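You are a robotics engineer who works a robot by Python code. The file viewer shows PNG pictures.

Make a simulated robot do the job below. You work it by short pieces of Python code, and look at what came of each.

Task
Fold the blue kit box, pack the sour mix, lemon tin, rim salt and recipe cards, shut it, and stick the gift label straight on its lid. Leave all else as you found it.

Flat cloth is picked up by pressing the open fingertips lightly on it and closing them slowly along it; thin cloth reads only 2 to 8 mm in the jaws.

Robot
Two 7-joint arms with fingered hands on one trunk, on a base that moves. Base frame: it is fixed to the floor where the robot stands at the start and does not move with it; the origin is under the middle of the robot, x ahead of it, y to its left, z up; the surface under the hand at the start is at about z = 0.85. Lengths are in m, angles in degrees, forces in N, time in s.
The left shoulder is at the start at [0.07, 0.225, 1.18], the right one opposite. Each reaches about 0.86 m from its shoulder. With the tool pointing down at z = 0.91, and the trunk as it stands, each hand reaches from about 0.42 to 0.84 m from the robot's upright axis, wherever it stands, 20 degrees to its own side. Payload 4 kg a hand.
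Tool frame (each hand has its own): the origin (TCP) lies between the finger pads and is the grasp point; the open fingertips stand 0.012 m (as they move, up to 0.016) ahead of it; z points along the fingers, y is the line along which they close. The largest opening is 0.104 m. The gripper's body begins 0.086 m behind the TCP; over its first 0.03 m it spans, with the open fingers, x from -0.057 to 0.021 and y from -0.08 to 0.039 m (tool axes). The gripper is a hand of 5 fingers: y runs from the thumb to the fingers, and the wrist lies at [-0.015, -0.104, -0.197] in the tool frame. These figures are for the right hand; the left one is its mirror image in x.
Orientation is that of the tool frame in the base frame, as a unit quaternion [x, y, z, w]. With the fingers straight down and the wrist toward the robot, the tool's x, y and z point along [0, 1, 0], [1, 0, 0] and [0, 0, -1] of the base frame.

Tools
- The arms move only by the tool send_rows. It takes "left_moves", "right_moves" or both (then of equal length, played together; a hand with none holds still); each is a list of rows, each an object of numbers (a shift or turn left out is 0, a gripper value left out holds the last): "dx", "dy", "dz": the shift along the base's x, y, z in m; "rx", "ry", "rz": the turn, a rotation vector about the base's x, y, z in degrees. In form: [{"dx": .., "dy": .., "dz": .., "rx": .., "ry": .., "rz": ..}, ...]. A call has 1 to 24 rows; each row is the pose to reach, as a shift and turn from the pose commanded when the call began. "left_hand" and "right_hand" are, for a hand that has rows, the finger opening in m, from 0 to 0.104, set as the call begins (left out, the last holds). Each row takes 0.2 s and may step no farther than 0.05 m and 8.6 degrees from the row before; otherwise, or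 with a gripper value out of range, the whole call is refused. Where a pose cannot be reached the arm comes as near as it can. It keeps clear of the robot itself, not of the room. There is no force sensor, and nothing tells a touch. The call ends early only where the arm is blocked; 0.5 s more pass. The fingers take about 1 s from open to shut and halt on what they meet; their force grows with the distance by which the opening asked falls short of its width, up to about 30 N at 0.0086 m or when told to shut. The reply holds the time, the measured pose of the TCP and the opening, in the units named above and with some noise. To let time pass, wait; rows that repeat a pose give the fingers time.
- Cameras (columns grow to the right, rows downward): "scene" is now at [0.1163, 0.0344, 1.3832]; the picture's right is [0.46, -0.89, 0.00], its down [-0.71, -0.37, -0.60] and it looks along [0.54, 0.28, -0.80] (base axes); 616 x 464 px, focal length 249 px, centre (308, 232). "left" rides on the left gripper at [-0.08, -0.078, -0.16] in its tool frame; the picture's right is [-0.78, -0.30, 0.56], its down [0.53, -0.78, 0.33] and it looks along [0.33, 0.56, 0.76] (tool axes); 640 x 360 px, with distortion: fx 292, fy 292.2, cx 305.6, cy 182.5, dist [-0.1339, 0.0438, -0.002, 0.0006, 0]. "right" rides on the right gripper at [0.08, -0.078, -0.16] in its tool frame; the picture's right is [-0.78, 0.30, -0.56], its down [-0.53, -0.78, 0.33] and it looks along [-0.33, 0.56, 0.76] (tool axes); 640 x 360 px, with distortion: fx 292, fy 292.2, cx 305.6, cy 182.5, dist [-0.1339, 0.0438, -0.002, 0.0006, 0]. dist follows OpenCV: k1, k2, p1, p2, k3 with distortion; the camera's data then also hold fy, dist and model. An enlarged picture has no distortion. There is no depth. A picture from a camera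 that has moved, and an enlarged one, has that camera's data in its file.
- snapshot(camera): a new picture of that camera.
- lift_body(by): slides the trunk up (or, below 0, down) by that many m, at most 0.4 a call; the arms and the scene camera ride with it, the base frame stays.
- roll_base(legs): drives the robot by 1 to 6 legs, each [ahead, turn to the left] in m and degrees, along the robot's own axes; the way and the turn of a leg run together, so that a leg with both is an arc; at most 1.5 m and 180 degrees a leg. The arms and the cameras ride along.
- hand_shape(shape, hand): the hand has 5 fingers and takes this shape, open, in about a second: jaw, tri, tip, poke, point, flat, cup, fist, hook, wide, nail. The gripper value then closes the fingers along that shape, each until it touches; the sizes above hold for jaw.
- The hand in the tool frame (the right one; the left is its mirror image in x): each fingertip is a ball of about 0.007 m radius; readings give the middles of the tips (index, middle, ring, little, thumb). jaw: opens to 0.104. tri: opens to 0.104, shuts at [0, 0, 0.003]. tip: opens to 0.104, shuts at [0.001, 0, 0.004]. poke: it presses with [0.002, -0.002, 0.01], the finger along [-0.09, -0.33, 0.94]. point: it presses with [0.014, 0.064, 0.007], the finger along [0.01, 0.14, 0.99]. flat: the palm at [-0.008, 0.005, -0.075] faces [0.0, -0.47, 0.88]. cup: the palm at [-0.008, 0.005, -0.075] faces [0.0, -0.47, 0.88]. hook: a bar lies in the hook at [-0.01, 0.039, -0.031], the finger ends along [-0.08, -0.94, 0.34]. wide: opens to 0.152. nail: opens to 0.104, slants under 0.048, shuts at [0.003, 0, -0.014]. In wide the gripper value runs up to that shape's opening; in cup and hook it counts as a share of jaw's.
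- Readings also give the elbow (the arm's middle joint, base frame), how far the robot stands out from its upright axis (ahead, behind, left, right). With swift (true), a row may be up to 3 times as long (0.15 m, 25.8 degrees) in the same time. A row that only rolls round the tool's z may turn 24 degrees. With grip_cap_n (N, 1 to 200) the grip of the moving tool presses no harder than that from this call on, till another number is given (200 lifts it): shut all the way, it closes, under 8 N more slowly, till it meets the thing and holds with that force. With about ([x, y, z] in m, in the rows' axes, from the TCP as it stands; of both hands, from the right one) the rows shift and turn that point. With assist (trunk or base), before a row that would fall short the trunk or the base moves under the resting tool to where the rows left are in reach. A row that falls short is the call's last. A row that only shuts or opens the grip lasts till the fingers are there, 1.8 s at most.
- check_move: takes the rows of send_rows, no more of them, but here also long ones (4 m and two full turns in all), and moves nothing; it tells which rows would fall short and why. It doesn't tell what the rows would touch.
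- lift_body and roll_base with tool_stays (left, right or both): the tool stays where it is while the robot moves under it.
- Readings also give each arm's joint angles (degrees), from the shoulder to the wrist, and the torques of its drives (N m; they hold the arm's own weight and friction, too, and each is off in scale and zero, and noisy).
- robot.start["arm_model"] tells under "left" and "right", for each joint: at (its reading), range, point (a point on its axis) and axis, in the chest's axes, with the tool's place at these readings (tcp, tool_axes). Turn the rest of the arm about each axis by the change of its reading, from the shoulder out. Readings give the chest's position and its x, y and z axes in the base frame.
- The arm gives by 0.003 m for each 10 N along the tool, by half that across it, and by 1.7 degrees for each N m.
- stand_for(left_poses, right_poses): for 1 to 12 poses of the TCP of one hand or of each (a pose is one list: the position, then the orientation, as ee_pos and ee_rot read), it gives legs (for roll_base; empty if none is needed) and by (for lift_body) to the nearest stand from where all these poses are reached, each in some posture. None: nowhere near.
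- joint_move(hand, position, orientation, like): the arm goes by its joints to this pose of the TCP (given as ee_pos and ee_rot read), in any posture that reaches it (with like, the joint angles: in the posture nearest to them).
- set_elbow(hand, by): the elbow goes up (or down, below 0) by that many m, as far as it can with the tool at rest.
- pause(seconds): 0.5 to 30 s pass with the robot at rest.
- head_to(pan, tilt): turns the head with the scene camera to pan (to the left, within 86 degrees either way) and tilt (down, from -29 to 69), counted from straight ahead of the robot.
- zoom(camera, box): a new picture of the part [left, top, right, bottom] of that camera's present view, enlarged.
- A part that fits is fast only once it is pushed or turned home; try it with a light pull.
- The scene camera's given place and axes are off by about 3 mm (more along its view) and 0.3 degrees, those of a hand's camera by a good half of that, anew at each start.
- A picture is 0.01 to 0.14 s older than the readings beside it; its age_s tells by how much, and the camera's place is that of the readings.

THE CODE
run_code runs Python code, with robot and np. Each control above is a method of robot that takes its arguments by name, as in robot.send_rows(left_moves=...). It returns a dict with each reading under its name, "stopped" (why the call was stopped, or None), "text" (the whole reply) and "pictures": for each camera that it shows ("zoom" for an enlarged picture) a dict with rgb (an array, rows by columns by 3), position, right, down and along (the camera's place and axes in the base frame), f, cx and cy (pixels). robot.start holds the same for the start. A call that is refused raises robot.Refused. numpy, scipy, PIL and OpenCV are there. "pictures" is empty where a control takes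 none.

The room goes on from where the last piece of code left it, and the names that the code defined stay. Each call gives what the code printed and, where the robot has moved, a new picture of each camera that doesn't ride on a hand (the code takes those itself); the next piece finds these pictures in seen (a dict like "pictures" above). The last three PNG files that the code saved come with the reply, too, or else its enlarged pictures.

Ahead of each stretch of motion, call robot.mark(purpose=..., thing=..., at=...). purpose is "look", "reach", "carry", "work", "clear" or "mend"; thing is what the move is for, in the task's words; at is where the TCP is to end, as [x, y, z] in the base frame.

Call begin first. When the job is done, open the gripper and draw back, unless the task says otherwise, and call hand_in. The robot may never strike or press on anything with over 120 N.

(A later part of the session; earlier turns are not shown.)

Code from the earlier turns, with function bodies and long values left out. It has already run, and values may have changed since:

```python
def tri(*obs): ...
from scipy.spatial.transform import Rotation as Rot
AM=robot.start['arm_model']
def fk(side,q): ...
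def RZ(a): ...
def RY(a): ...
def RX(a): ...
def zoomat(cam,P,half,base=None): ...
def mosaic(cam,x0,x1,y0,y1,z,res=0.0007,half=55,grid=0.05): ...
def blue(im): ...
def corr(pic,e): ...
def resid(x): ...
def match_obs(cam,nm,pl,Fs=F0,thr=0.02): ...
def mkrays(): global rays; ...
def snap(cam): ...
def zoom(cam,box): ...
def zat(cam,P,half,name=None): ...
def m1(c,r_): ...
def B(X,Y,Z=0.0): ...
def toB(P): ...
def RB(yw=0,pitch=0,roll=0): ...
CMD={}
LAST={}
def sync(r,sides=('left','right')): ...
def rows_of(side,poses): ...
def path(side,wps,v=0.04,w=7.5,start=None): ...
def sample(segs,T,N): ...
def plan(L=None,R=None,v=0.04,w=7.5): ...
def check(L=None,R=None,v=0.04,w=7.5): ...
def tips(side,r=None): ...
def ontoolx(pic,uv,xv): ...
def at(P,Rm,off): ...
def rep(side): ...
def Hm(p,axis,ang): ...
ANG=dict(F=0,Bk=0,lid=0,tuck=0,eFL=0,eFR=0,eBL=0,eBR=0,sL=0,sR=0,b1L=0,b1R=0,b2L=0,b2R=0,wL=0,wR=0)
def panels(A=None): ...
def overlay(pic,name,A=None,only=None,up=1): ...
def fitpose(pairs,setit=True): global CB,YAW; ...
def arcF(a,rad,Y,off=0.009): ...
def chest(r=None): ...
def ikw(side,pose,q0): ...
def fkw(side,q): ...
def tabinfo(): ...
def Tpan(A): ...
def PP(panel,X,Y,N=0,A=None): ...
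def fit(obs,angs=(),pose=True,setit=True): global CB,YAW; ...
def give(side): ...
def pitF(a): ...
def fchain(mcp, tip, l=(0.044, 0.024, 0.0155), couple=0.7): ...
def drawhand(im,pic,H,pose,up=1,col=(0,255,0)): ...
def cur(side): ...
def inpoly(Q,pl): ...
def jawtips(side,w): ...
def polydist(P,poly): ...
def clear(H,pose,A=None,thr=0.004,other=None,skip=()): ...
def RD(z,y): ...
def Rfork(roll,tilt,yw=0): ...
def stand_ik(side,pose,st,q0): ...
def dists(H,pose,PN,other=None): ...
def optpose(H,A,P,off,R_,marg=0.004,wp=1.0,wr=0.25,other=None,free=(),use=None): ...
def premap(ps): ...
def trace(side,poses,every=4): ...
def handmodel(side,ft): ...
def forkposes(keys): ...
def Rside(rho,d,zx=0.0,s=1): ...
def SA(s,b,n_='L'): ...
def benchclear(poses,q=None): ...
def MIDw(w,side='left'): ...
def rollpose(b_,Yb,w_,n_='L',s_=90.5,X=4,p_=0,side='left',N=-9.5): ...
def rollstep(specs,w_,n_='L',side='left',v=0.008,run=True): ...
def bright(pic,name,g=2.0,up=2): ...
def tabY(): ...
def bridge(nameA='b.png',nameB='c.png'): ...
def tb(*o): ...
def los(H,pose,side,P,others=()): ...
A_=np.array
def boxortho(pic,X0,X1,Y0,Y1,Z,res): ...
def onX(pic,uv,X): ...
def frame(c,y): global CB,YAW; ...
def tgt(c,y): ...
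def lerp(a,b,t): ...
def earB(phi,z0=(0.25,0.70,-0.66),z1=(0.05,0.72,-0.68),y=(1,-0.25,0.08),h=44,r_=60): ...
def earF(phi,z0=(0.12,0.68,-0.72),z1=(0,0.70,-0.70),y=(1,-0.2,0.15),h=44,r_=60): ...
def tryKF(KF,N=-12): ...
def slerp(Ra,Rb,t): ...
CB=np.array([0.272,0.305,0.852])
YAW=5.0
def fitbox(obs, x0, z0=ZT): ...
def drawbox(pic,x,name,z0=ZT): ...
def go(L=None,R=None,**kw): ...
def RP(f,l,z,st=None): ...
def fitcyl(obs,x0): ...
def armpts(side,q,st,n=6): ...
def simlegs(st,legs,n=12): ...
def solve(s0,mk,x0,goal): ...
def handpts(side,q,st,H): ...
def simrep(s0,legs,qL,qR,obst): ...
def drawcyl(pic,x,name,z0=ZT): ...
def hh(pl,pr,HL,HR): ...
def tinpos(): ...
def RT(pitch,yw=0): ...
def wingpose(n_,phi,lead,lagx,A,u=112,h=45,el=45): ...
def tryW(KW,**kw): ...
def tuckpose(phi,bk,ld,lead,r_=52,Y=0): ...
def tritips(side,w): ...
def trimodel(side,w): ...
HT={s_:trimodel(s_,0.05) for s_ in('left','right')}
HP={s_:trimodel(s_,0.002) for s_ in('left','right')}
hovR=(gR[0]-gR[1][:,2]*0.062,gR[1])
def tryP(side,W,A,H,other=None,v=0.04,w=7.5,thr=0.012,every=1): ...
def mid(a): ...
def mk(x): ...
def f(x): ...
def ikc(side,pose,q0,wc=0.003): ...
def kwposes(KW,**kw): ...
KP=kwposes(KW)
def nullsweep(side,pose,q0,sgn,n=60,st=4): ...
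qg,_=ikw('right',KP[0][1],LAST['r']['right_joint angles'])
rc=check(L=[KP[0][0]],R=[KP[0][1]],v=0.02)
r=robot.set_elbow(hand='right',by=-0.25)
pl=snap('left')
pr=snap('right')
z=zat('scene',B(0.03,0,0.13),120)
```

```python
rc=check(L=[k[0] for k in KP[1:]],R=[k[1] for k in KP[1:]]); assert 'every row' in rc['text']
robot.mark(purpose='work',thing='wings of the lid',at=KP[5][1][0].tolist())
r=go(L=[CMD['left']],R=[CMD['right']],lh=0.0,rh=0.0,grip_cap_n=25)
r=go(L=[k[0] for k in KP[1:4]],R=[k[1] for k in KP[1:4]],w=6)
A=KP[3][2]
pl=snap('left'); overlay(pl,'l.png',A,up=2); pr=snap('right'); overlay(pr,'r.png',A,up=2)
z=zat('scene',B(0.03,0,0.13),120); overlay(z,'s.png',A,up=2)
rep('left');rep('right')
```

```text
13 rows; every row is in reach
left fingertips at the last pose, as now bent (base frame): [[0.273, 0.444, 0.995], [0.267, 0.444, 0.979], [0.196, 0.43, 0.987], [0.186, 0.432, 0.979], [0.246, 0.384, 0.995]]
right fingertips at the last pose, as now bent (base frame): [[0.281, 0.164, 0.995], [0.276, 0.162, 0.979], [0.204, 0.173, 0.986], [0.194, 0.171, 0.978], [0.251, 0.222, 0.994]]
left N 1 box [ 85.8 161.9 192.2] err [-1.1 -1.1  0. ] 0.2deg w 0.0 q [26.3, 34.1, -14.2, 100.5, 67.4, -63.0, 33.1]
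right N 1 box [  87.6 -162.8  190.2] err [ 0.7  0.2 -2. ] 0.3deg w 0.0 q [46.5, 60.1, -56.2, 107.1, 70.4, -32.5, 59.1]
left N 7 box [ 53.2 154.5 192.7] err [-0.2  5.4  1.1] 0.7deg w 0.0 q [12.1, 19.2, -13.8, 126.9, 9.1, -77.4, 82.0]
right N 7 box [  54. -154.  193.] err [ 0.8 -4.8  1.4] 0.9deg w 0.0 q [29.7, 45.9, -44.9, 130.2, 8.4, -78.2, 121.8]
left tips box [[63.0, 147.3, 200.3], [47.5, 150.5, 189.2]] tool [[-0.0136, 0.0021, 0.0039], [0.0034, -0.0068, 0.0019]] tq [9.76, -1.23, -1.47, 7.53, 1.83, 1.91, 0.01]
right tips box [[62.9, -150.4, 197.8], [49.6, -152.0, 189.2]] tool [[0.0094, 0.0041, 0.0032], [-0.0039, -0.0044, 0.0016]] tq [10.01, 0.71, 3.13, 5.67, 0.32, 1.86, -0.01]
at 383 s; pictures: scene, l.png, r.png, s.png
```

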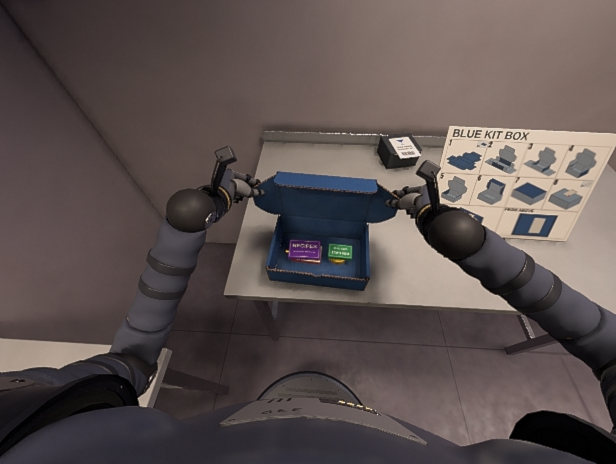

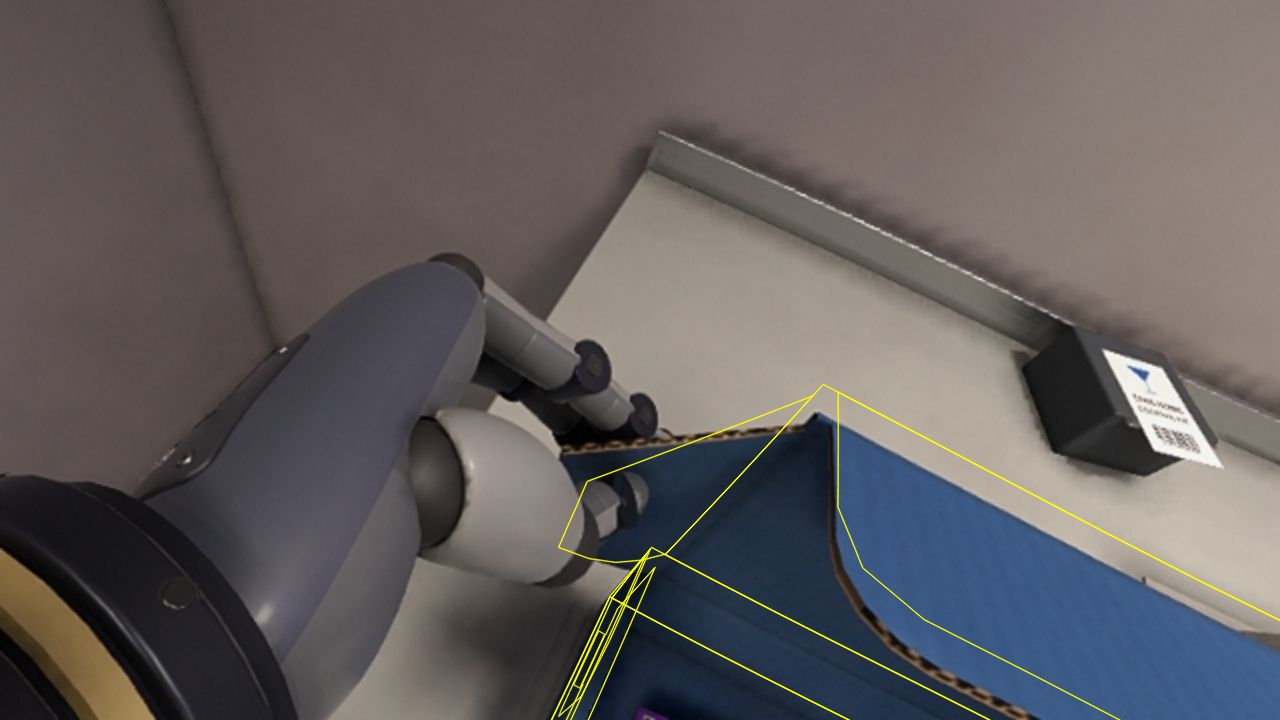

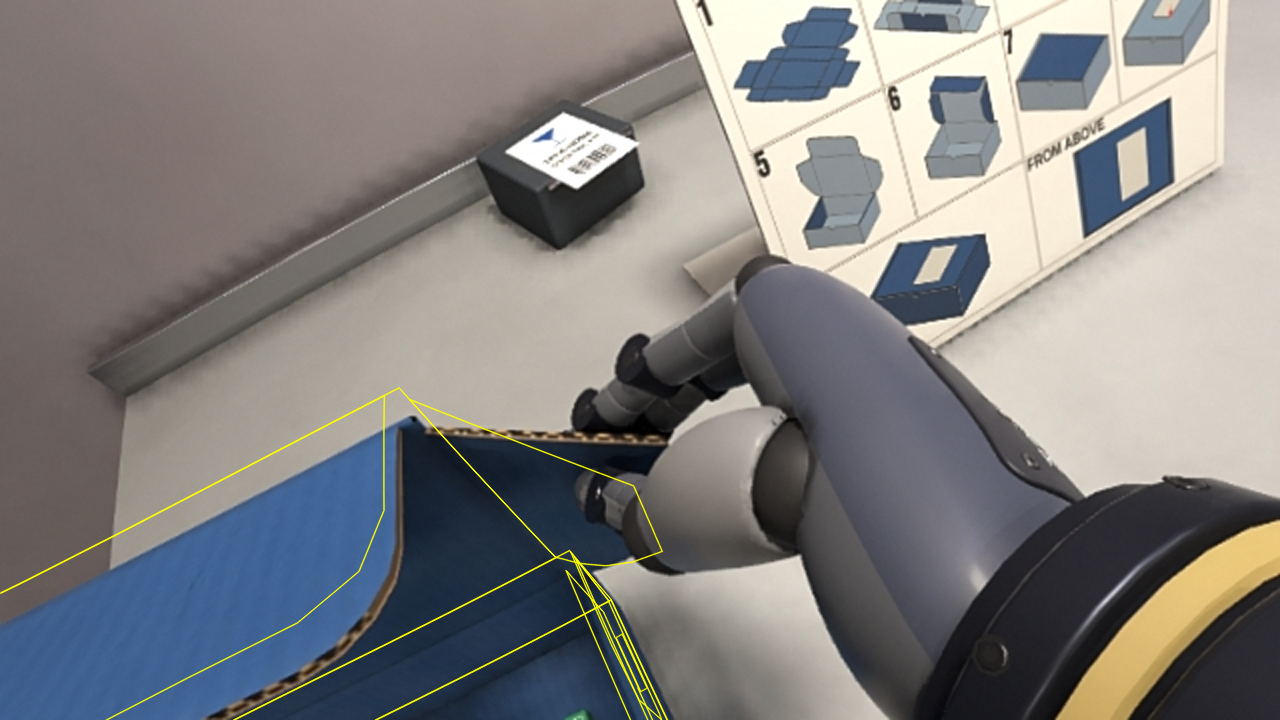

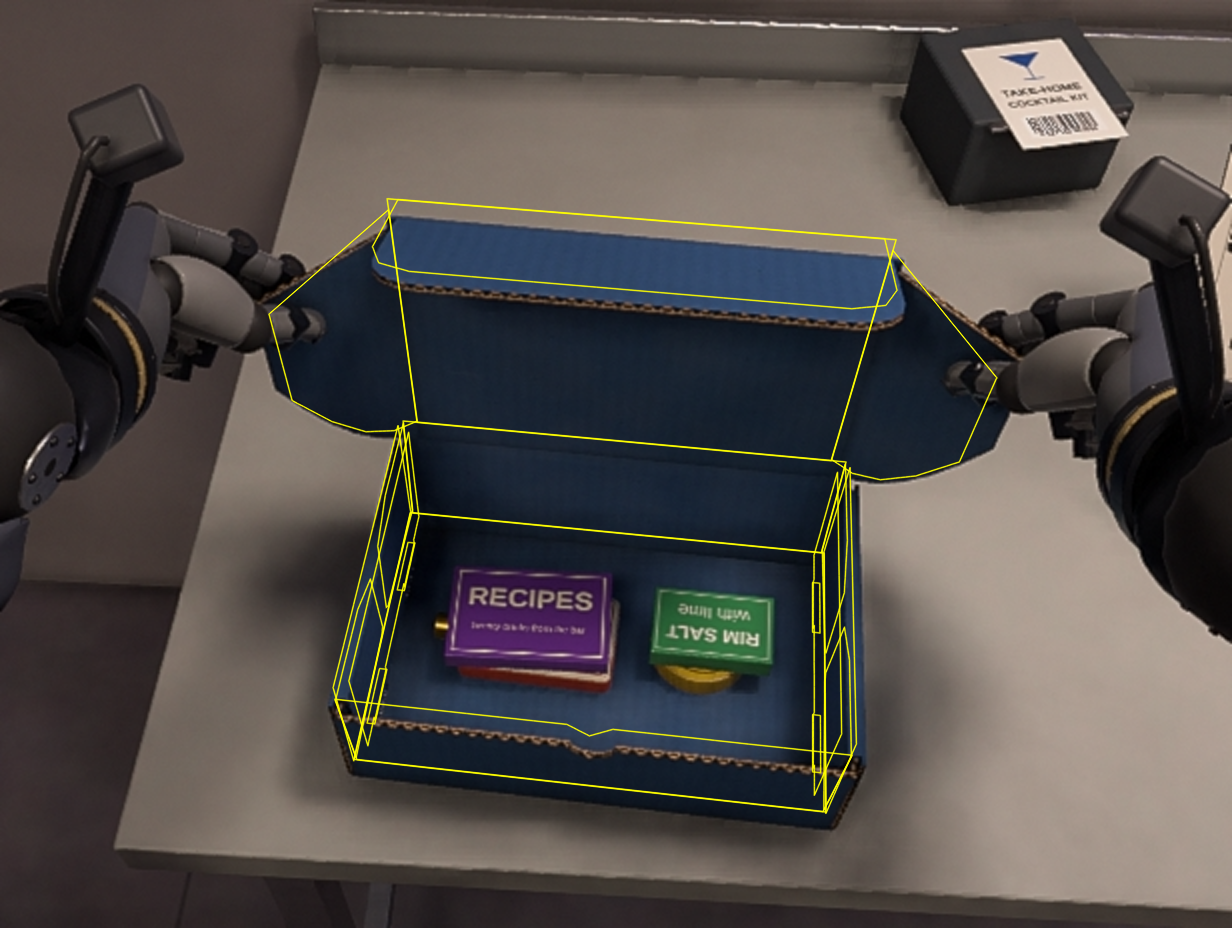

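```python
ANG.update(wL=25,wR=25)
obs=[(pl,A_([817,414])/2,'lid',(320,115)),(pr,A_([412,418])/2,'lid',(320,-115)),(pl,A_([561,452])/2,'wL',(289.3,184)),
(z,A_([352,773])/2,'base',(-82.2,124.5)),(z,A_([831,826])/2,'base',(-82.2,-124.5)),(z,A_([388,217])/2,'lid',(320,115)),(z,A_([900,259])/2,'lid',(320,-115)),
(z,A_([275,388])/2,'wL',(228.3,183.5)),(z,A_([995,447])/2,'wR',(228.3,-183.5)),(z,A_([1020,357])/2,'wR',(289.3,-184))]
CB0=CB.copy(); YAW0=YAW
fit(obs,('lid','wL','wR'),pose=True)
overlay(pl,'l.png',up=2); overlay(pr,'r.png',up=2); overlay(z,'s.png',up=2)
for sd,n_ in (('left','L'),('right','R')):
    T=Tpan({})['w'+n_]
    for t_ in tips(sd)[[0,1,4]]: print(sd,np.round((np.linalg.inv(T)@np.r_[toB(t_)*1000,1])[:3],1))
```

```text
pose [0.2752 0.3024 1.5366] {'lid': np.float64(7.2), 'wL': np.float64(27.8), 'wR': np.float64(22.5)} res [ 0.2  0.3 -0.4 -1.4  0.4 -0.5  0.8  0.2 -1.5 -0.1 -1.5 -0.2 -0.6 -0.5
 -0.4  0.8 -2.6 -1.3  4.8  2.3]
left [283.4 150.9  -3.8]
left [265.9 165.2  -4.3]
left [272.9 161.2   8.7]
right [ 2.809e+02 -1.520e+02 -1.000e-01]
right [ 2.651e+02 -1.656e+02  1.000e-01]
right [ 272.8 -158.6   11.9]
at 383 s; pictures: l.png, r.png, s.png
```

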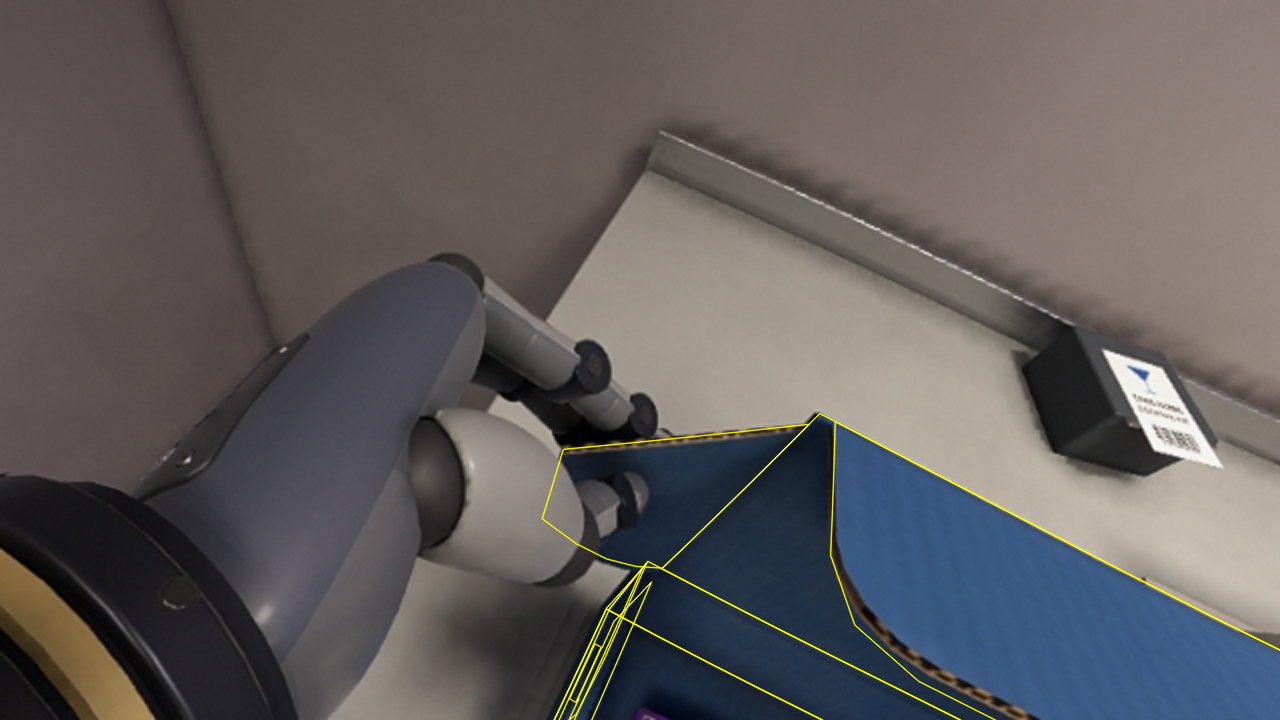

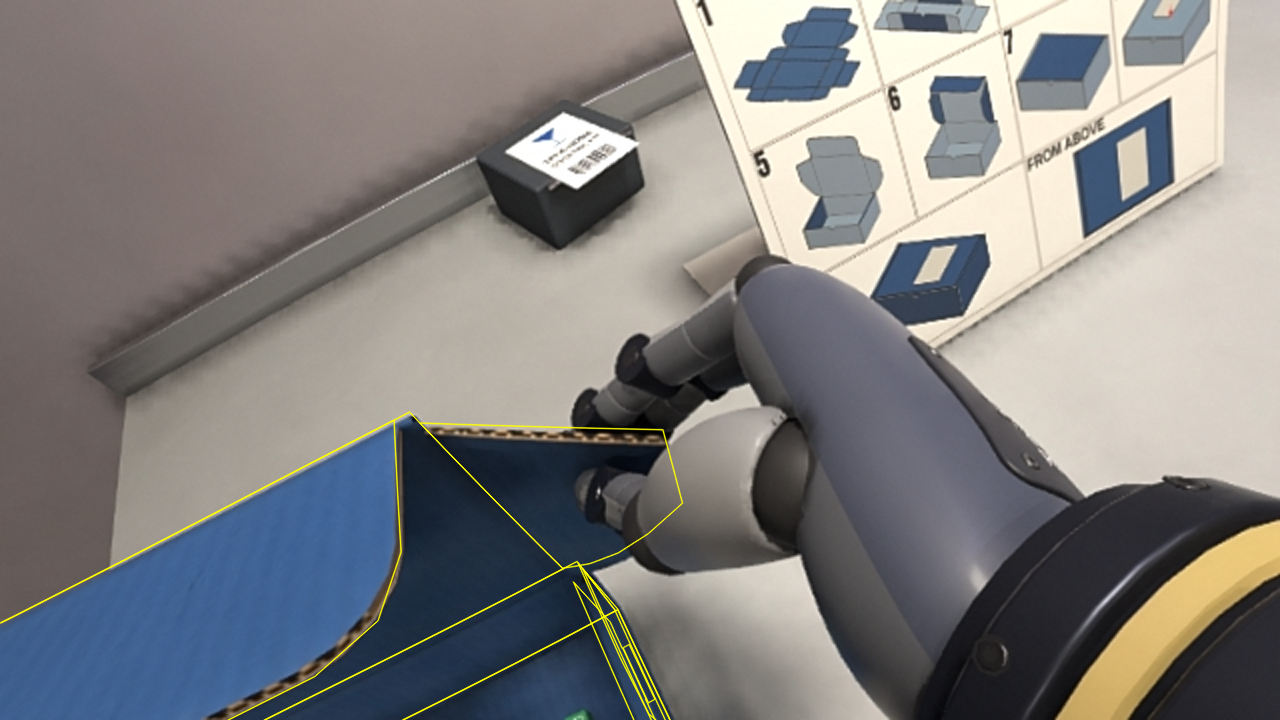

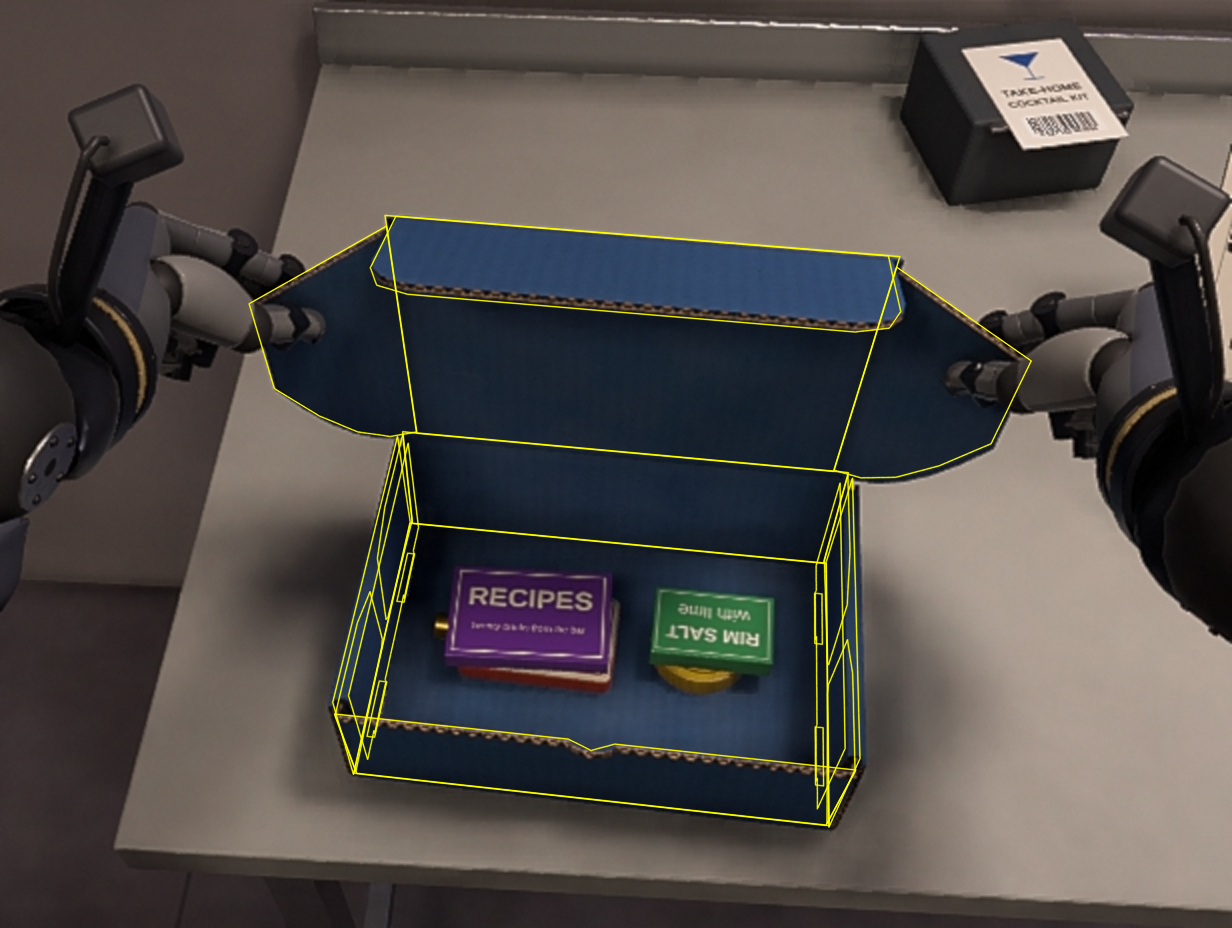

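```python
z1=zat('scene',B(0.075,-0.122,0.085),22); bright(z1,'a.png',1.8,1.5)
z2=zat('scene',B(0.075,0.122,0.085),22); bright(z2,'b.png',1.8,1.5)
z3=zat('right',B(0.075,-0.122,0.085),55); bright(z3,'c.png',1.8,1.5)
```

```text
at 383 s; pictures: a.png, b.png, c.png
```

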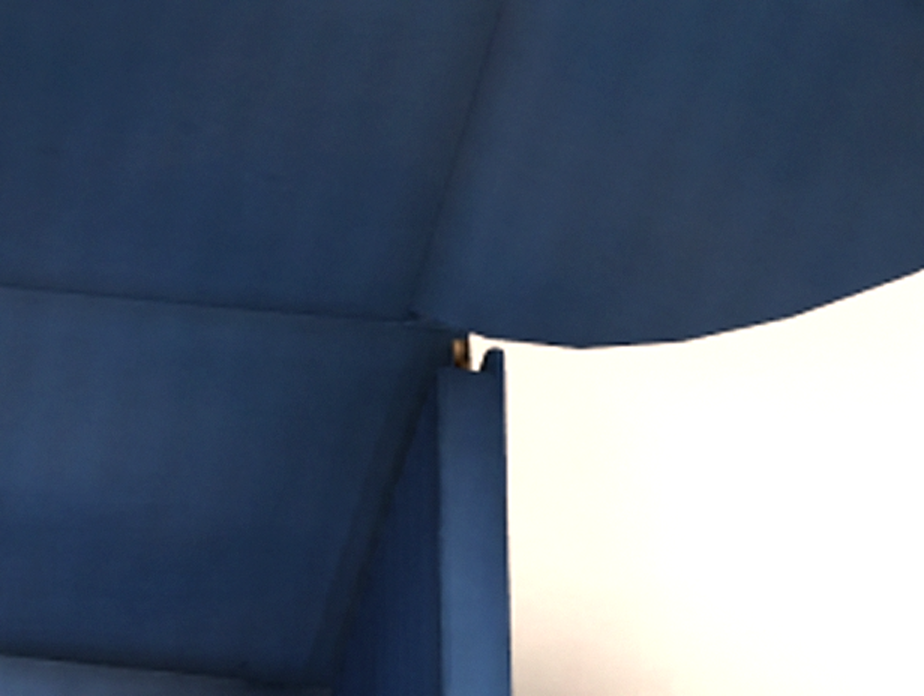

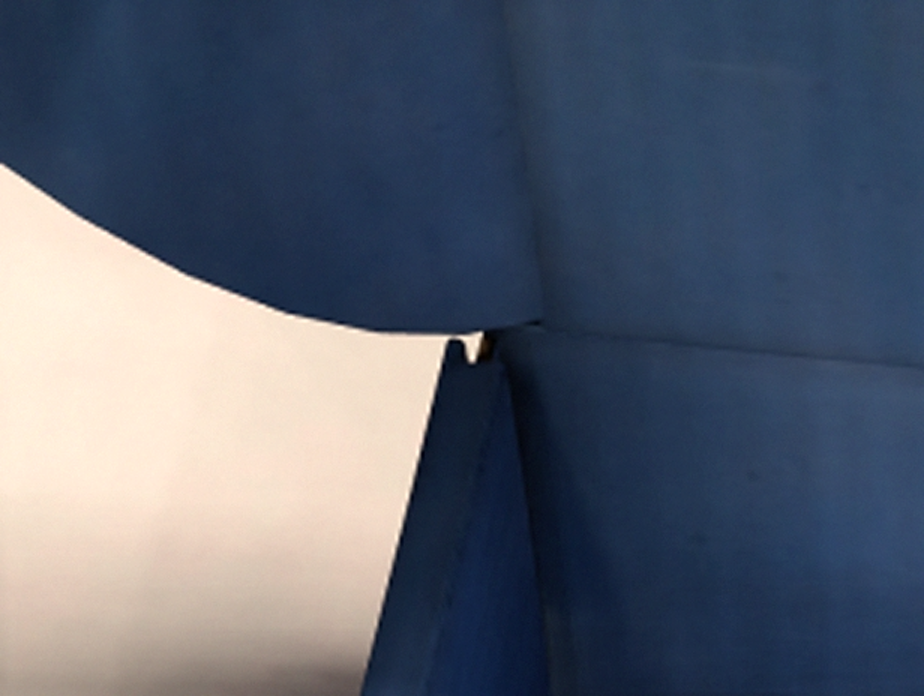

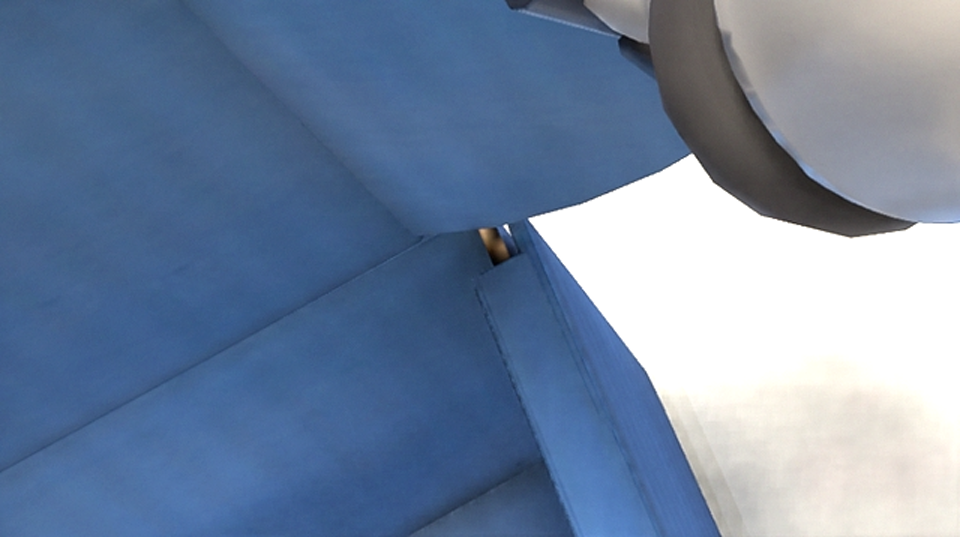

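```python
rc=check(L=[k[0] for k in KP[4:6]],R=[k[1] for k in KP[4:6]],w=6); assert 'every row' in rc['text']
r=go(L=[k[0] for k in KP[4:6]],R=[k[1] for k in KP[4:6]],w=6)
A={'wL':88,'wR':88,'lid':6}
pl=snap('left'); overlay(pl,'l.png',A,up=2); pr=snap('right'); overlay(pr,'r.png',A,up=2)
z=zat('scene',B(0.03,0,0.13),120); overlay(z,'s.png',A,up=2)
rep('left');rep('right')
```

```text
6 rows; every row is in reach
left fingertips at the last pose, as now bent (base frame): [[0.327, 0.417, 1.05], [0.315, 0.421, 1.032], [0.251, 0.436, 1.063], [0.24, 0.436, 1.057], [0.312, 0.411, 1.041]]
right fingertips at the last pose, as now bent (base frame): [[0.331, 0.191, 1.046], [0.322, 0.186, 1.03], [0.26, 0.17, 1.062], [0.248, 0.168, 1.056], [0.32, 0.198, 1.039]]
left N 6 box [ 41.9 119.4 192.3] err [-2.2  6.2  2. ] 2.0deg w 0.0 q [18.0, 10.7, -34.0, 127.0, -21.8, -101.3, 120.3]
right N 6 box [  45.4 -117.3  192.7] err [ 2.  -6.7  2.4] 1.8deg w 0.0 q [30.6, 21.3, -50.1, 126.6, -13.3, -112.3, 142.0]
left tips box [[50.6, 122.4, 193.7], [40.5, 111.2, 192.4]] tool [[-0.0066, 0.0049, 0.0044], [0.0008, -0.0081, 0.0019]] tq [9.66, -4.79, -2.23, 6.82, 2.22, 2.29, -0.17]
right tips box [[55.7, -121.6, 196.2], [44.7, -109.6, 191.2]] tool [[0.0093, 0.006, 0.0038], [-0.0016, -0.007, 0.0032]] tq [9.82, -4.33, 0.76, 4.95, 1.28, 2.31, -0.25]
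at 385 s; pictures: scene, l.png, r.png, s.png
```

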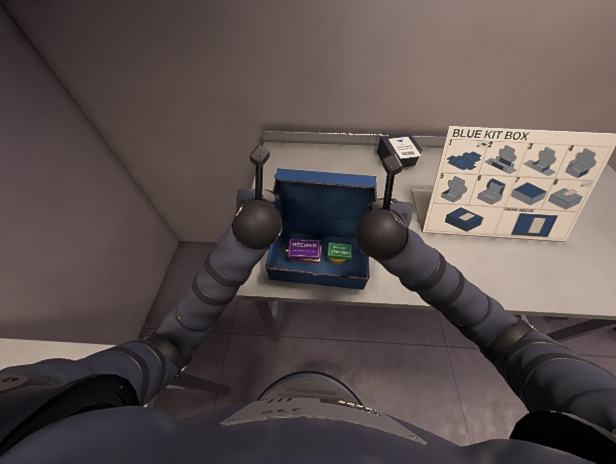

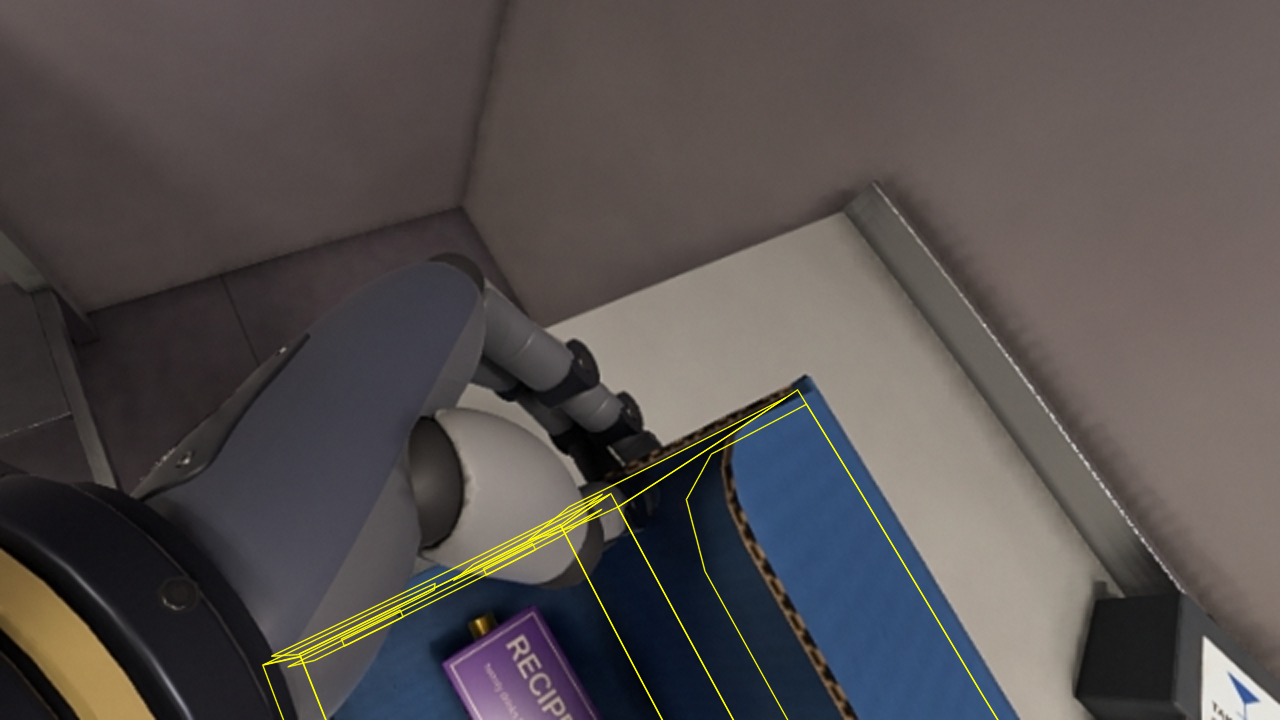

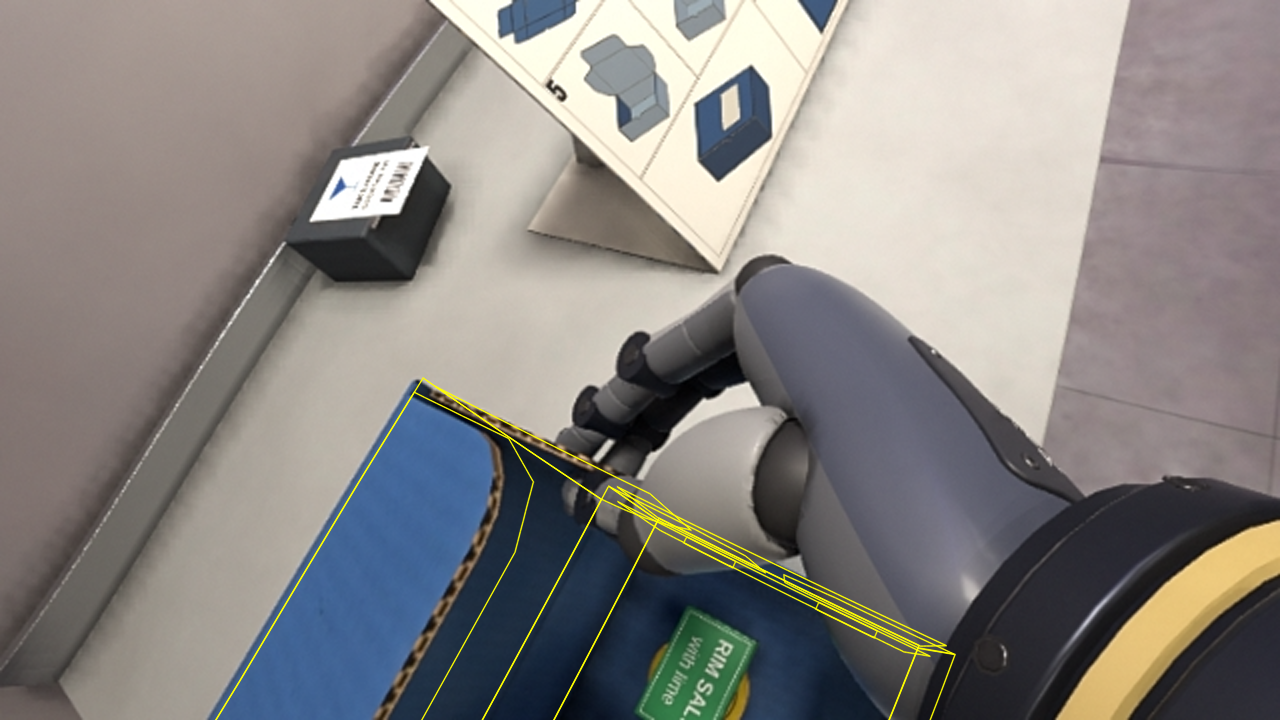

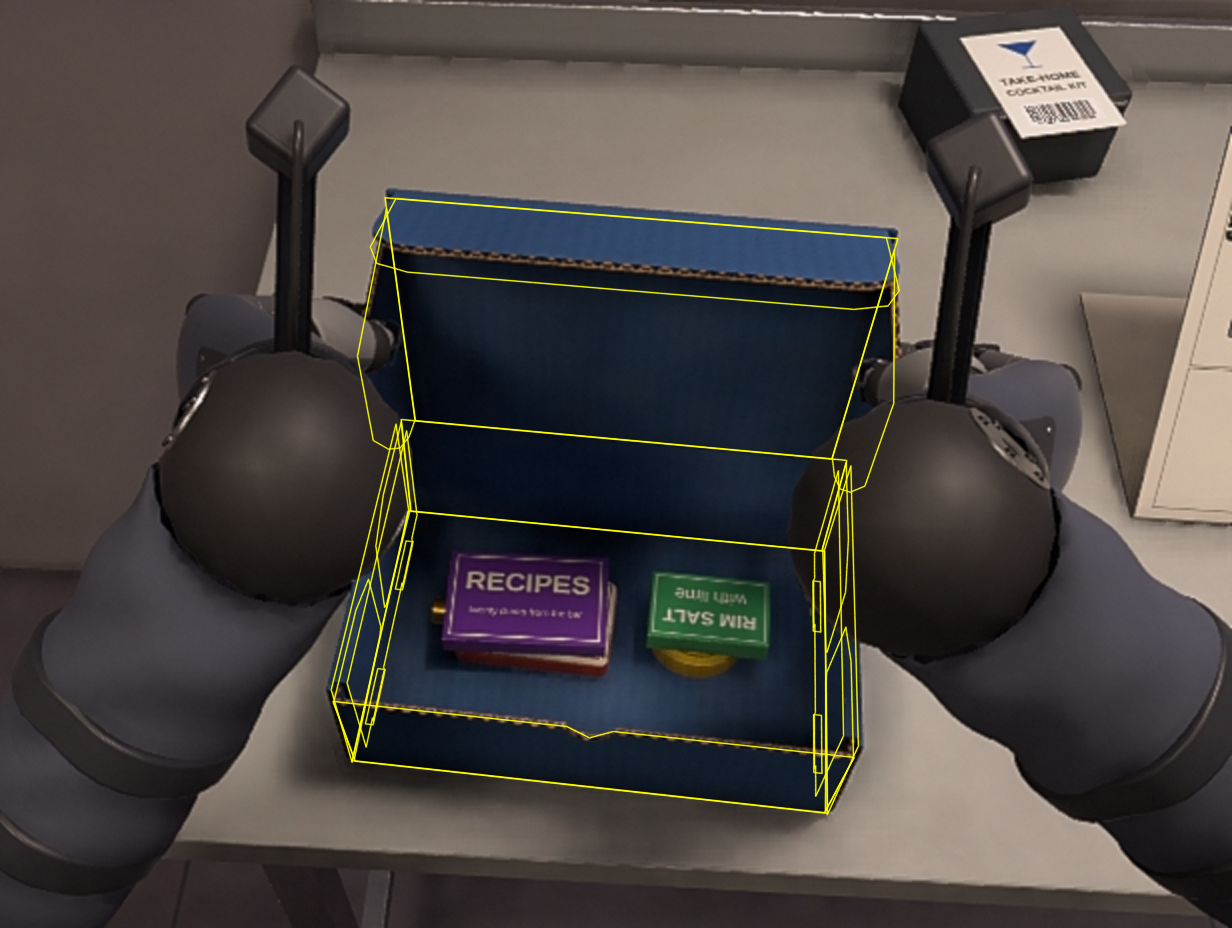

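```python
ANG.update(wL=88,wR=88,lid=5)
obs=[(pl,A_([806,378])/2,'lid',(320,115)),(pr,A_([419,380])/2,'lid',(320,-115)),
(z,A_([353,761])/2,'base',(-82.2,124.5)),(z,A_([828,812])/2,'base',(-82.2,-124.5)),(z,A_([387,190])/2,'lid',(320,115)),(z,A_([897,230])/2,'lid',(320,-115)),
(z,A_([405,252])/2,'tuck',(392.6,90)),(z,A_([860,287])/2,'tuck',(392.6,-90)),(pl,A_([745,535])/2,'tuck',(392.6,90)),(pr,A_([481,537])/2,'tuck',(392.6,-90))]
fit(obs,('lid','tuck'),pose=True)
for sd,n_ in (('left','L'),('right','R')):
    T=Tpan({})['w'+n_]
    print(sd,[np.round((np.linalg.inv(T)@np.r_[toB(t_)*1000,1])[:3],1).tolist() for t_ in tips(sd)[[0,1,4]]])
zl=zat('left',PP('wL',290,150),90); overlay(zl,'l.png',up=1.5,only=('wL','lid','sL','iL')); zr=zat('right',PP('wR',290,-150),90); overlay(zr,'r.png',up=1.5,only=('wR','lid','sR','iR'))
overlay(z,'s.png',up=2)
```

```text
pose [0.2757 0.3029 1.4618] {'lid': np.float64(4.4), 'tuck': np.float64(68.0)} res [-0.2  1.9 -1.7 -1.7 -1.  -0.6 -1.4  0.4 -0.4  0.7 -0.6  1.1  1.3 -0.8
 -2.3  0.1 -0.5  2.6 -1.1 -0.9]
left [[275.7, 155.5, -5.6], [263.6, 165.7, -6.2], [274.4, 165.2, 6.0]]
right [[278.3, -150.1, -5.7], [264.9, -162.4, -7.1], [273.2, -160.6, 6.6]]
at 385 s; pictures: l.png, r.png, s.png
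```

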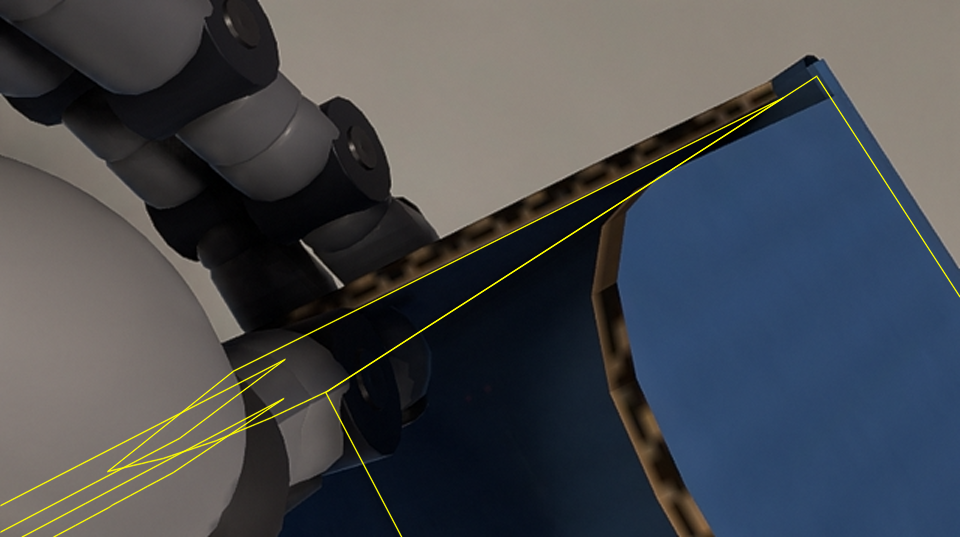

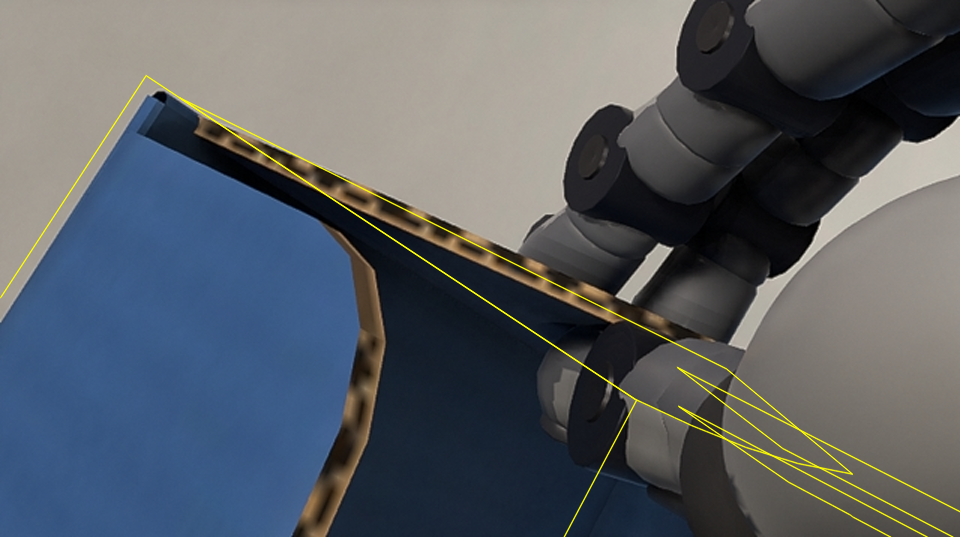

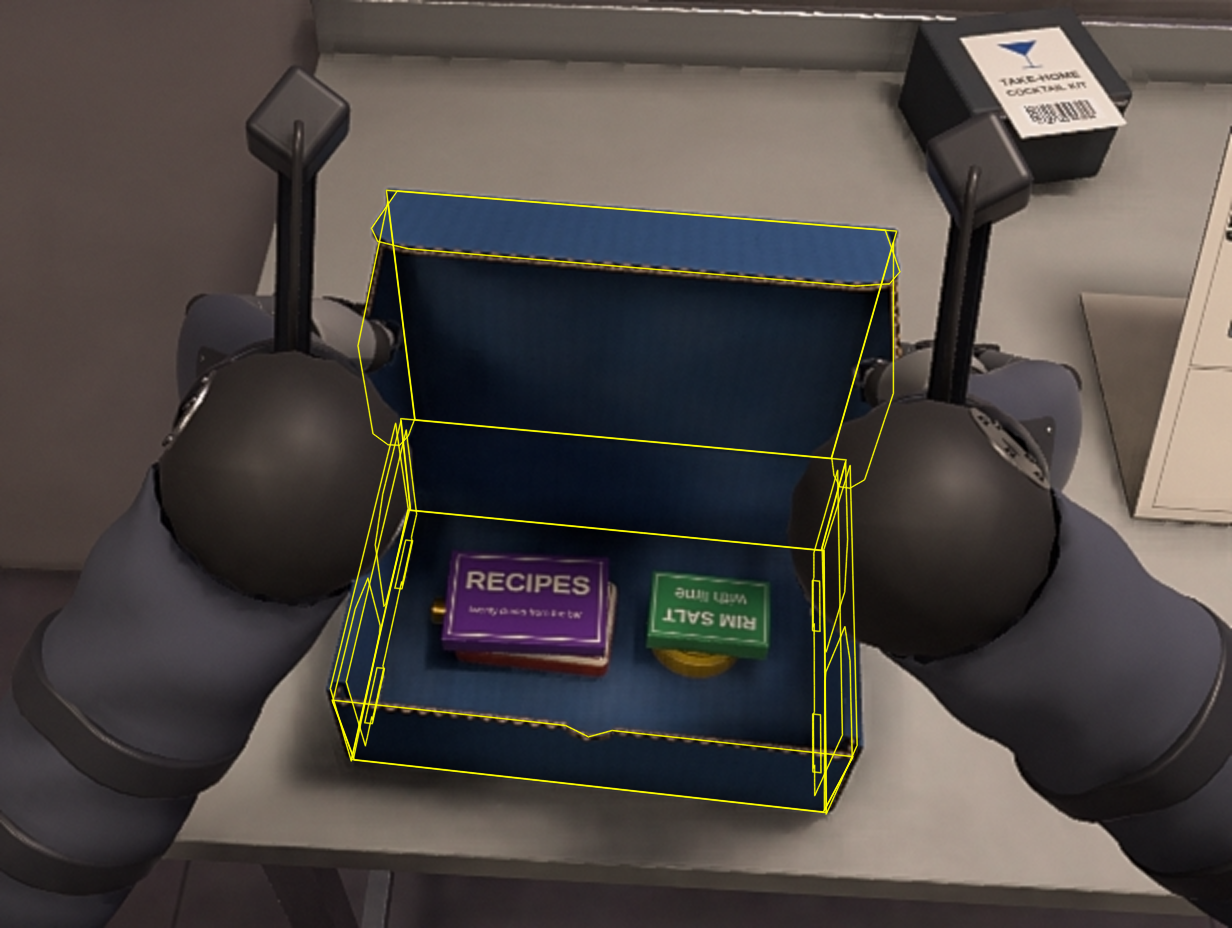

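```python
ANG.update(tuck=68)
KW2=[(101,-11,23,85,5,42),(102,-11,23,88,16,46),(101,-11,23,89,28,52),(100,-10,23,89,39,58),(99,-9,23,89,45,58),(99,-9,23,89,50,58)]
KQ=kwposes(KW2)
q=LAST['r']['right_joint angles']; qL=LAST['r']['left_joint angles']
print(np.round(toB(CMD['left'][0])*1000,1),np.round(toB(CMD['right'][0])*1000,1))
for pl_,pr_,A in KQ:
    q,e=ikw('right',pr_,q); qL,e2=ikw('left',pl_,qL)
    pa=(pr_[0]+RZ(YAW)@[0,-0.007,0],pr_[1]); A2={**A,'wL':91,'wR':91}
    print(A['wL'],A['lid'],np.round(toB(pr_[0])*1000),np.round(q).astype(int),round(e,2),np.round(qL).astype(int),round(e2,2),'hh %.3f'%hh(pl_,pr_,HP['left'],HP['right']),clear(HP['right'],pa,A2,0.015,skip=('wR',)),'| open',clear(HT['right'],pa,A2,0.012,skip=('wR',)))
rc=check(L=[k[0] for k in KQ],R=[k[1] for k in KQ])
```

```text
[ 43.4 112.7 190.3] [  43.2 -111.   190.3]
101 5 [  42. -108.  192.] [  26   15  -43  126  -17 -111  133] 0.0 [  19    9  -33  126  -19 -103  119] 0.0 hh 0.098  | open 
102 16 [  12. -107.  178.] [  18   19  -51  130  -30 -104  142] 0.0 [  9  14 -39 131 -30 -92 129] 0.0 hh 0.091  | open 
101 28 [ -10. -108.  159.] [ 13  24 -58 130 -41 -97 150] 0.0 [  2  20 -43 131 -40 -82 138] 0.0 hh 0.098 tuck:t1=13 | open tuck:t1=11
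100 39 [ -24. -109.  140.] [  9  27 -62 127 -49 -93 158] 0.0 [ -3  23 -46 129 -48 -75 148] 0.0 hh 0.100 tuck:t1=6 tuck:t2=12 | open tuck:t1=4 tuck:t2=9
99 45 [ -30. -110.  128.] [  8  28 -65 123 -57 -90 166] 0.0 [ -5  25 -48 125 -58 -70 158] 0.0 hh 0.102 tuck:t1=7 tuck:t2=12 sR:l2=12 sR:l3=12 sR:rk=13 iR:l2=14 F:l2=15 iR:l3=15 | open tuck:t1=5 tuck:t2=9 sR:l2=12
99 50 [ -34. -110.  118.] [ -4  23 -55 119 -70 -77 168] 0.0 [ -7  26 -49 120 -67 -68 167] 0.0 hh 0.102 sR:l2=-2 sR:l3=-1 F:l2=1 F:l3=2 eFR:l2=3 eFR:l3=3 sR:rk=5 iR:l2=5 | open sR:l2=-2 sR:l3=-1 F:l2=1 F:l3=2 eFR:l2=3 eFR:l3=3 tuck:t1=5 sR:rk=5
5 rows; every row is in reach
left fingertips at the last pose, as now bent (base frame): [[0.245, 0.415, 0.977], [0.243, 0.415, 0.961], [0.173, 0.43, 0.956], [0.166, 0.431, 0.945], [0.237, 0.403, 0.971]]
right fingertips at the last pose, as now bent (base frame): [[0.253, 0.189, 0.978], [0.249, 0.187, 0.96], [0.181, 0.169, 0.955], [0.175, 0.168, 0.944], [0.245, 0.2, 0.969]]
at 385 s; pictures: scene
```

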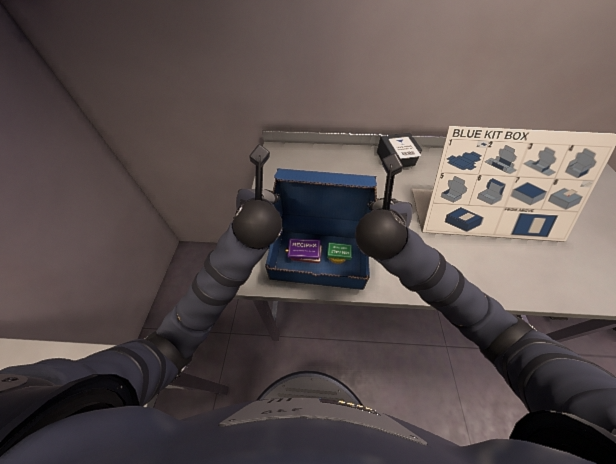

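```python
robot.mark(purpose='work',thing='lid of the blue kit box',at=KQ[4][1][0].tolist())
Lw=[(k[0][0],k[0][1],s_) for k,s_ in zip(KQ[:3],(0.004,0.012,0.012))]; Rw=[(k[1][0],k[1][1],s_) for k,s_ in zip(KQ[:3],(0.004,0.012,0.012))]
rc=check(L=Lw,R=Rw); assert 'every row' in rc['text']
r=go(L=Lw,R=Rw)
A={'wL':92,'wR':92,'lid':28,'Bk':89}
pl=snap('left'); overlay(pl,'l.png',A,up=2); pr=snap('right'); overlay(pr,'r.png',A,up=2)
z=zat('scene',B(0.0,0,0.1),120); overlay(z,'s.png',A,up=2)
rep('left');rep('right')
```

```text
7 rows; every row is in reach
left fingertips at the last pose, as now bent (base frame): [[0.27, 0.414, 1.015], [0.263, 0.414, 1.001], [0.195, 0.429, 1.015], [0.185, 0.43, 1.006], [0.261, 0.402, 1.012]]
right fingertips at the last pose, as now bent (base frame): [[0.278, 0.191, 1.016], [0.27, 0.189, 1.0], [0.203, 0.171, 1.014], [0.194, 0.17, 1.005], [0.268, 0.202, 1.01]]
left N 7 box [-10.7 114.7 164.4] err [-0.9  6.7  5.3] 2.4deg w 0.0001 q [0.8, 19.1, -42.8, 131.6, -42.4, -82.2, 138.5]
right N 7 box [ -10.7 -115.4  163.7] err [-0.5 -7.5  4.6] 2.3deg w 0.0 q [11.3, 23.3, -56.2, 130.4, -43.3, -97.5, 149.5]
left tips box [[-2.4, 119.0, 168.5], [-12.1, 106.5, 164.2]] tool [[-0.0071, 0.0061, 0.0041], [0.0008, -0.0081, 0.0019]] tq [3.15, -2.72, -4.43, 5.98, 2.54, 2.45, -0.59]
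right tips box [[-1.0, -120.6, 169.0], [-9.5, -108.8, 164.4]] tool [[0.0088, 0.0072, 0.0045], [0.0011, -0.0059, 0.0031]] tq [4.6, -2.17, -1.32, 4.99, 1.71, 2.6, -0.67]
at 387 s; pictures: scene, l.png, r.png, s.png
```

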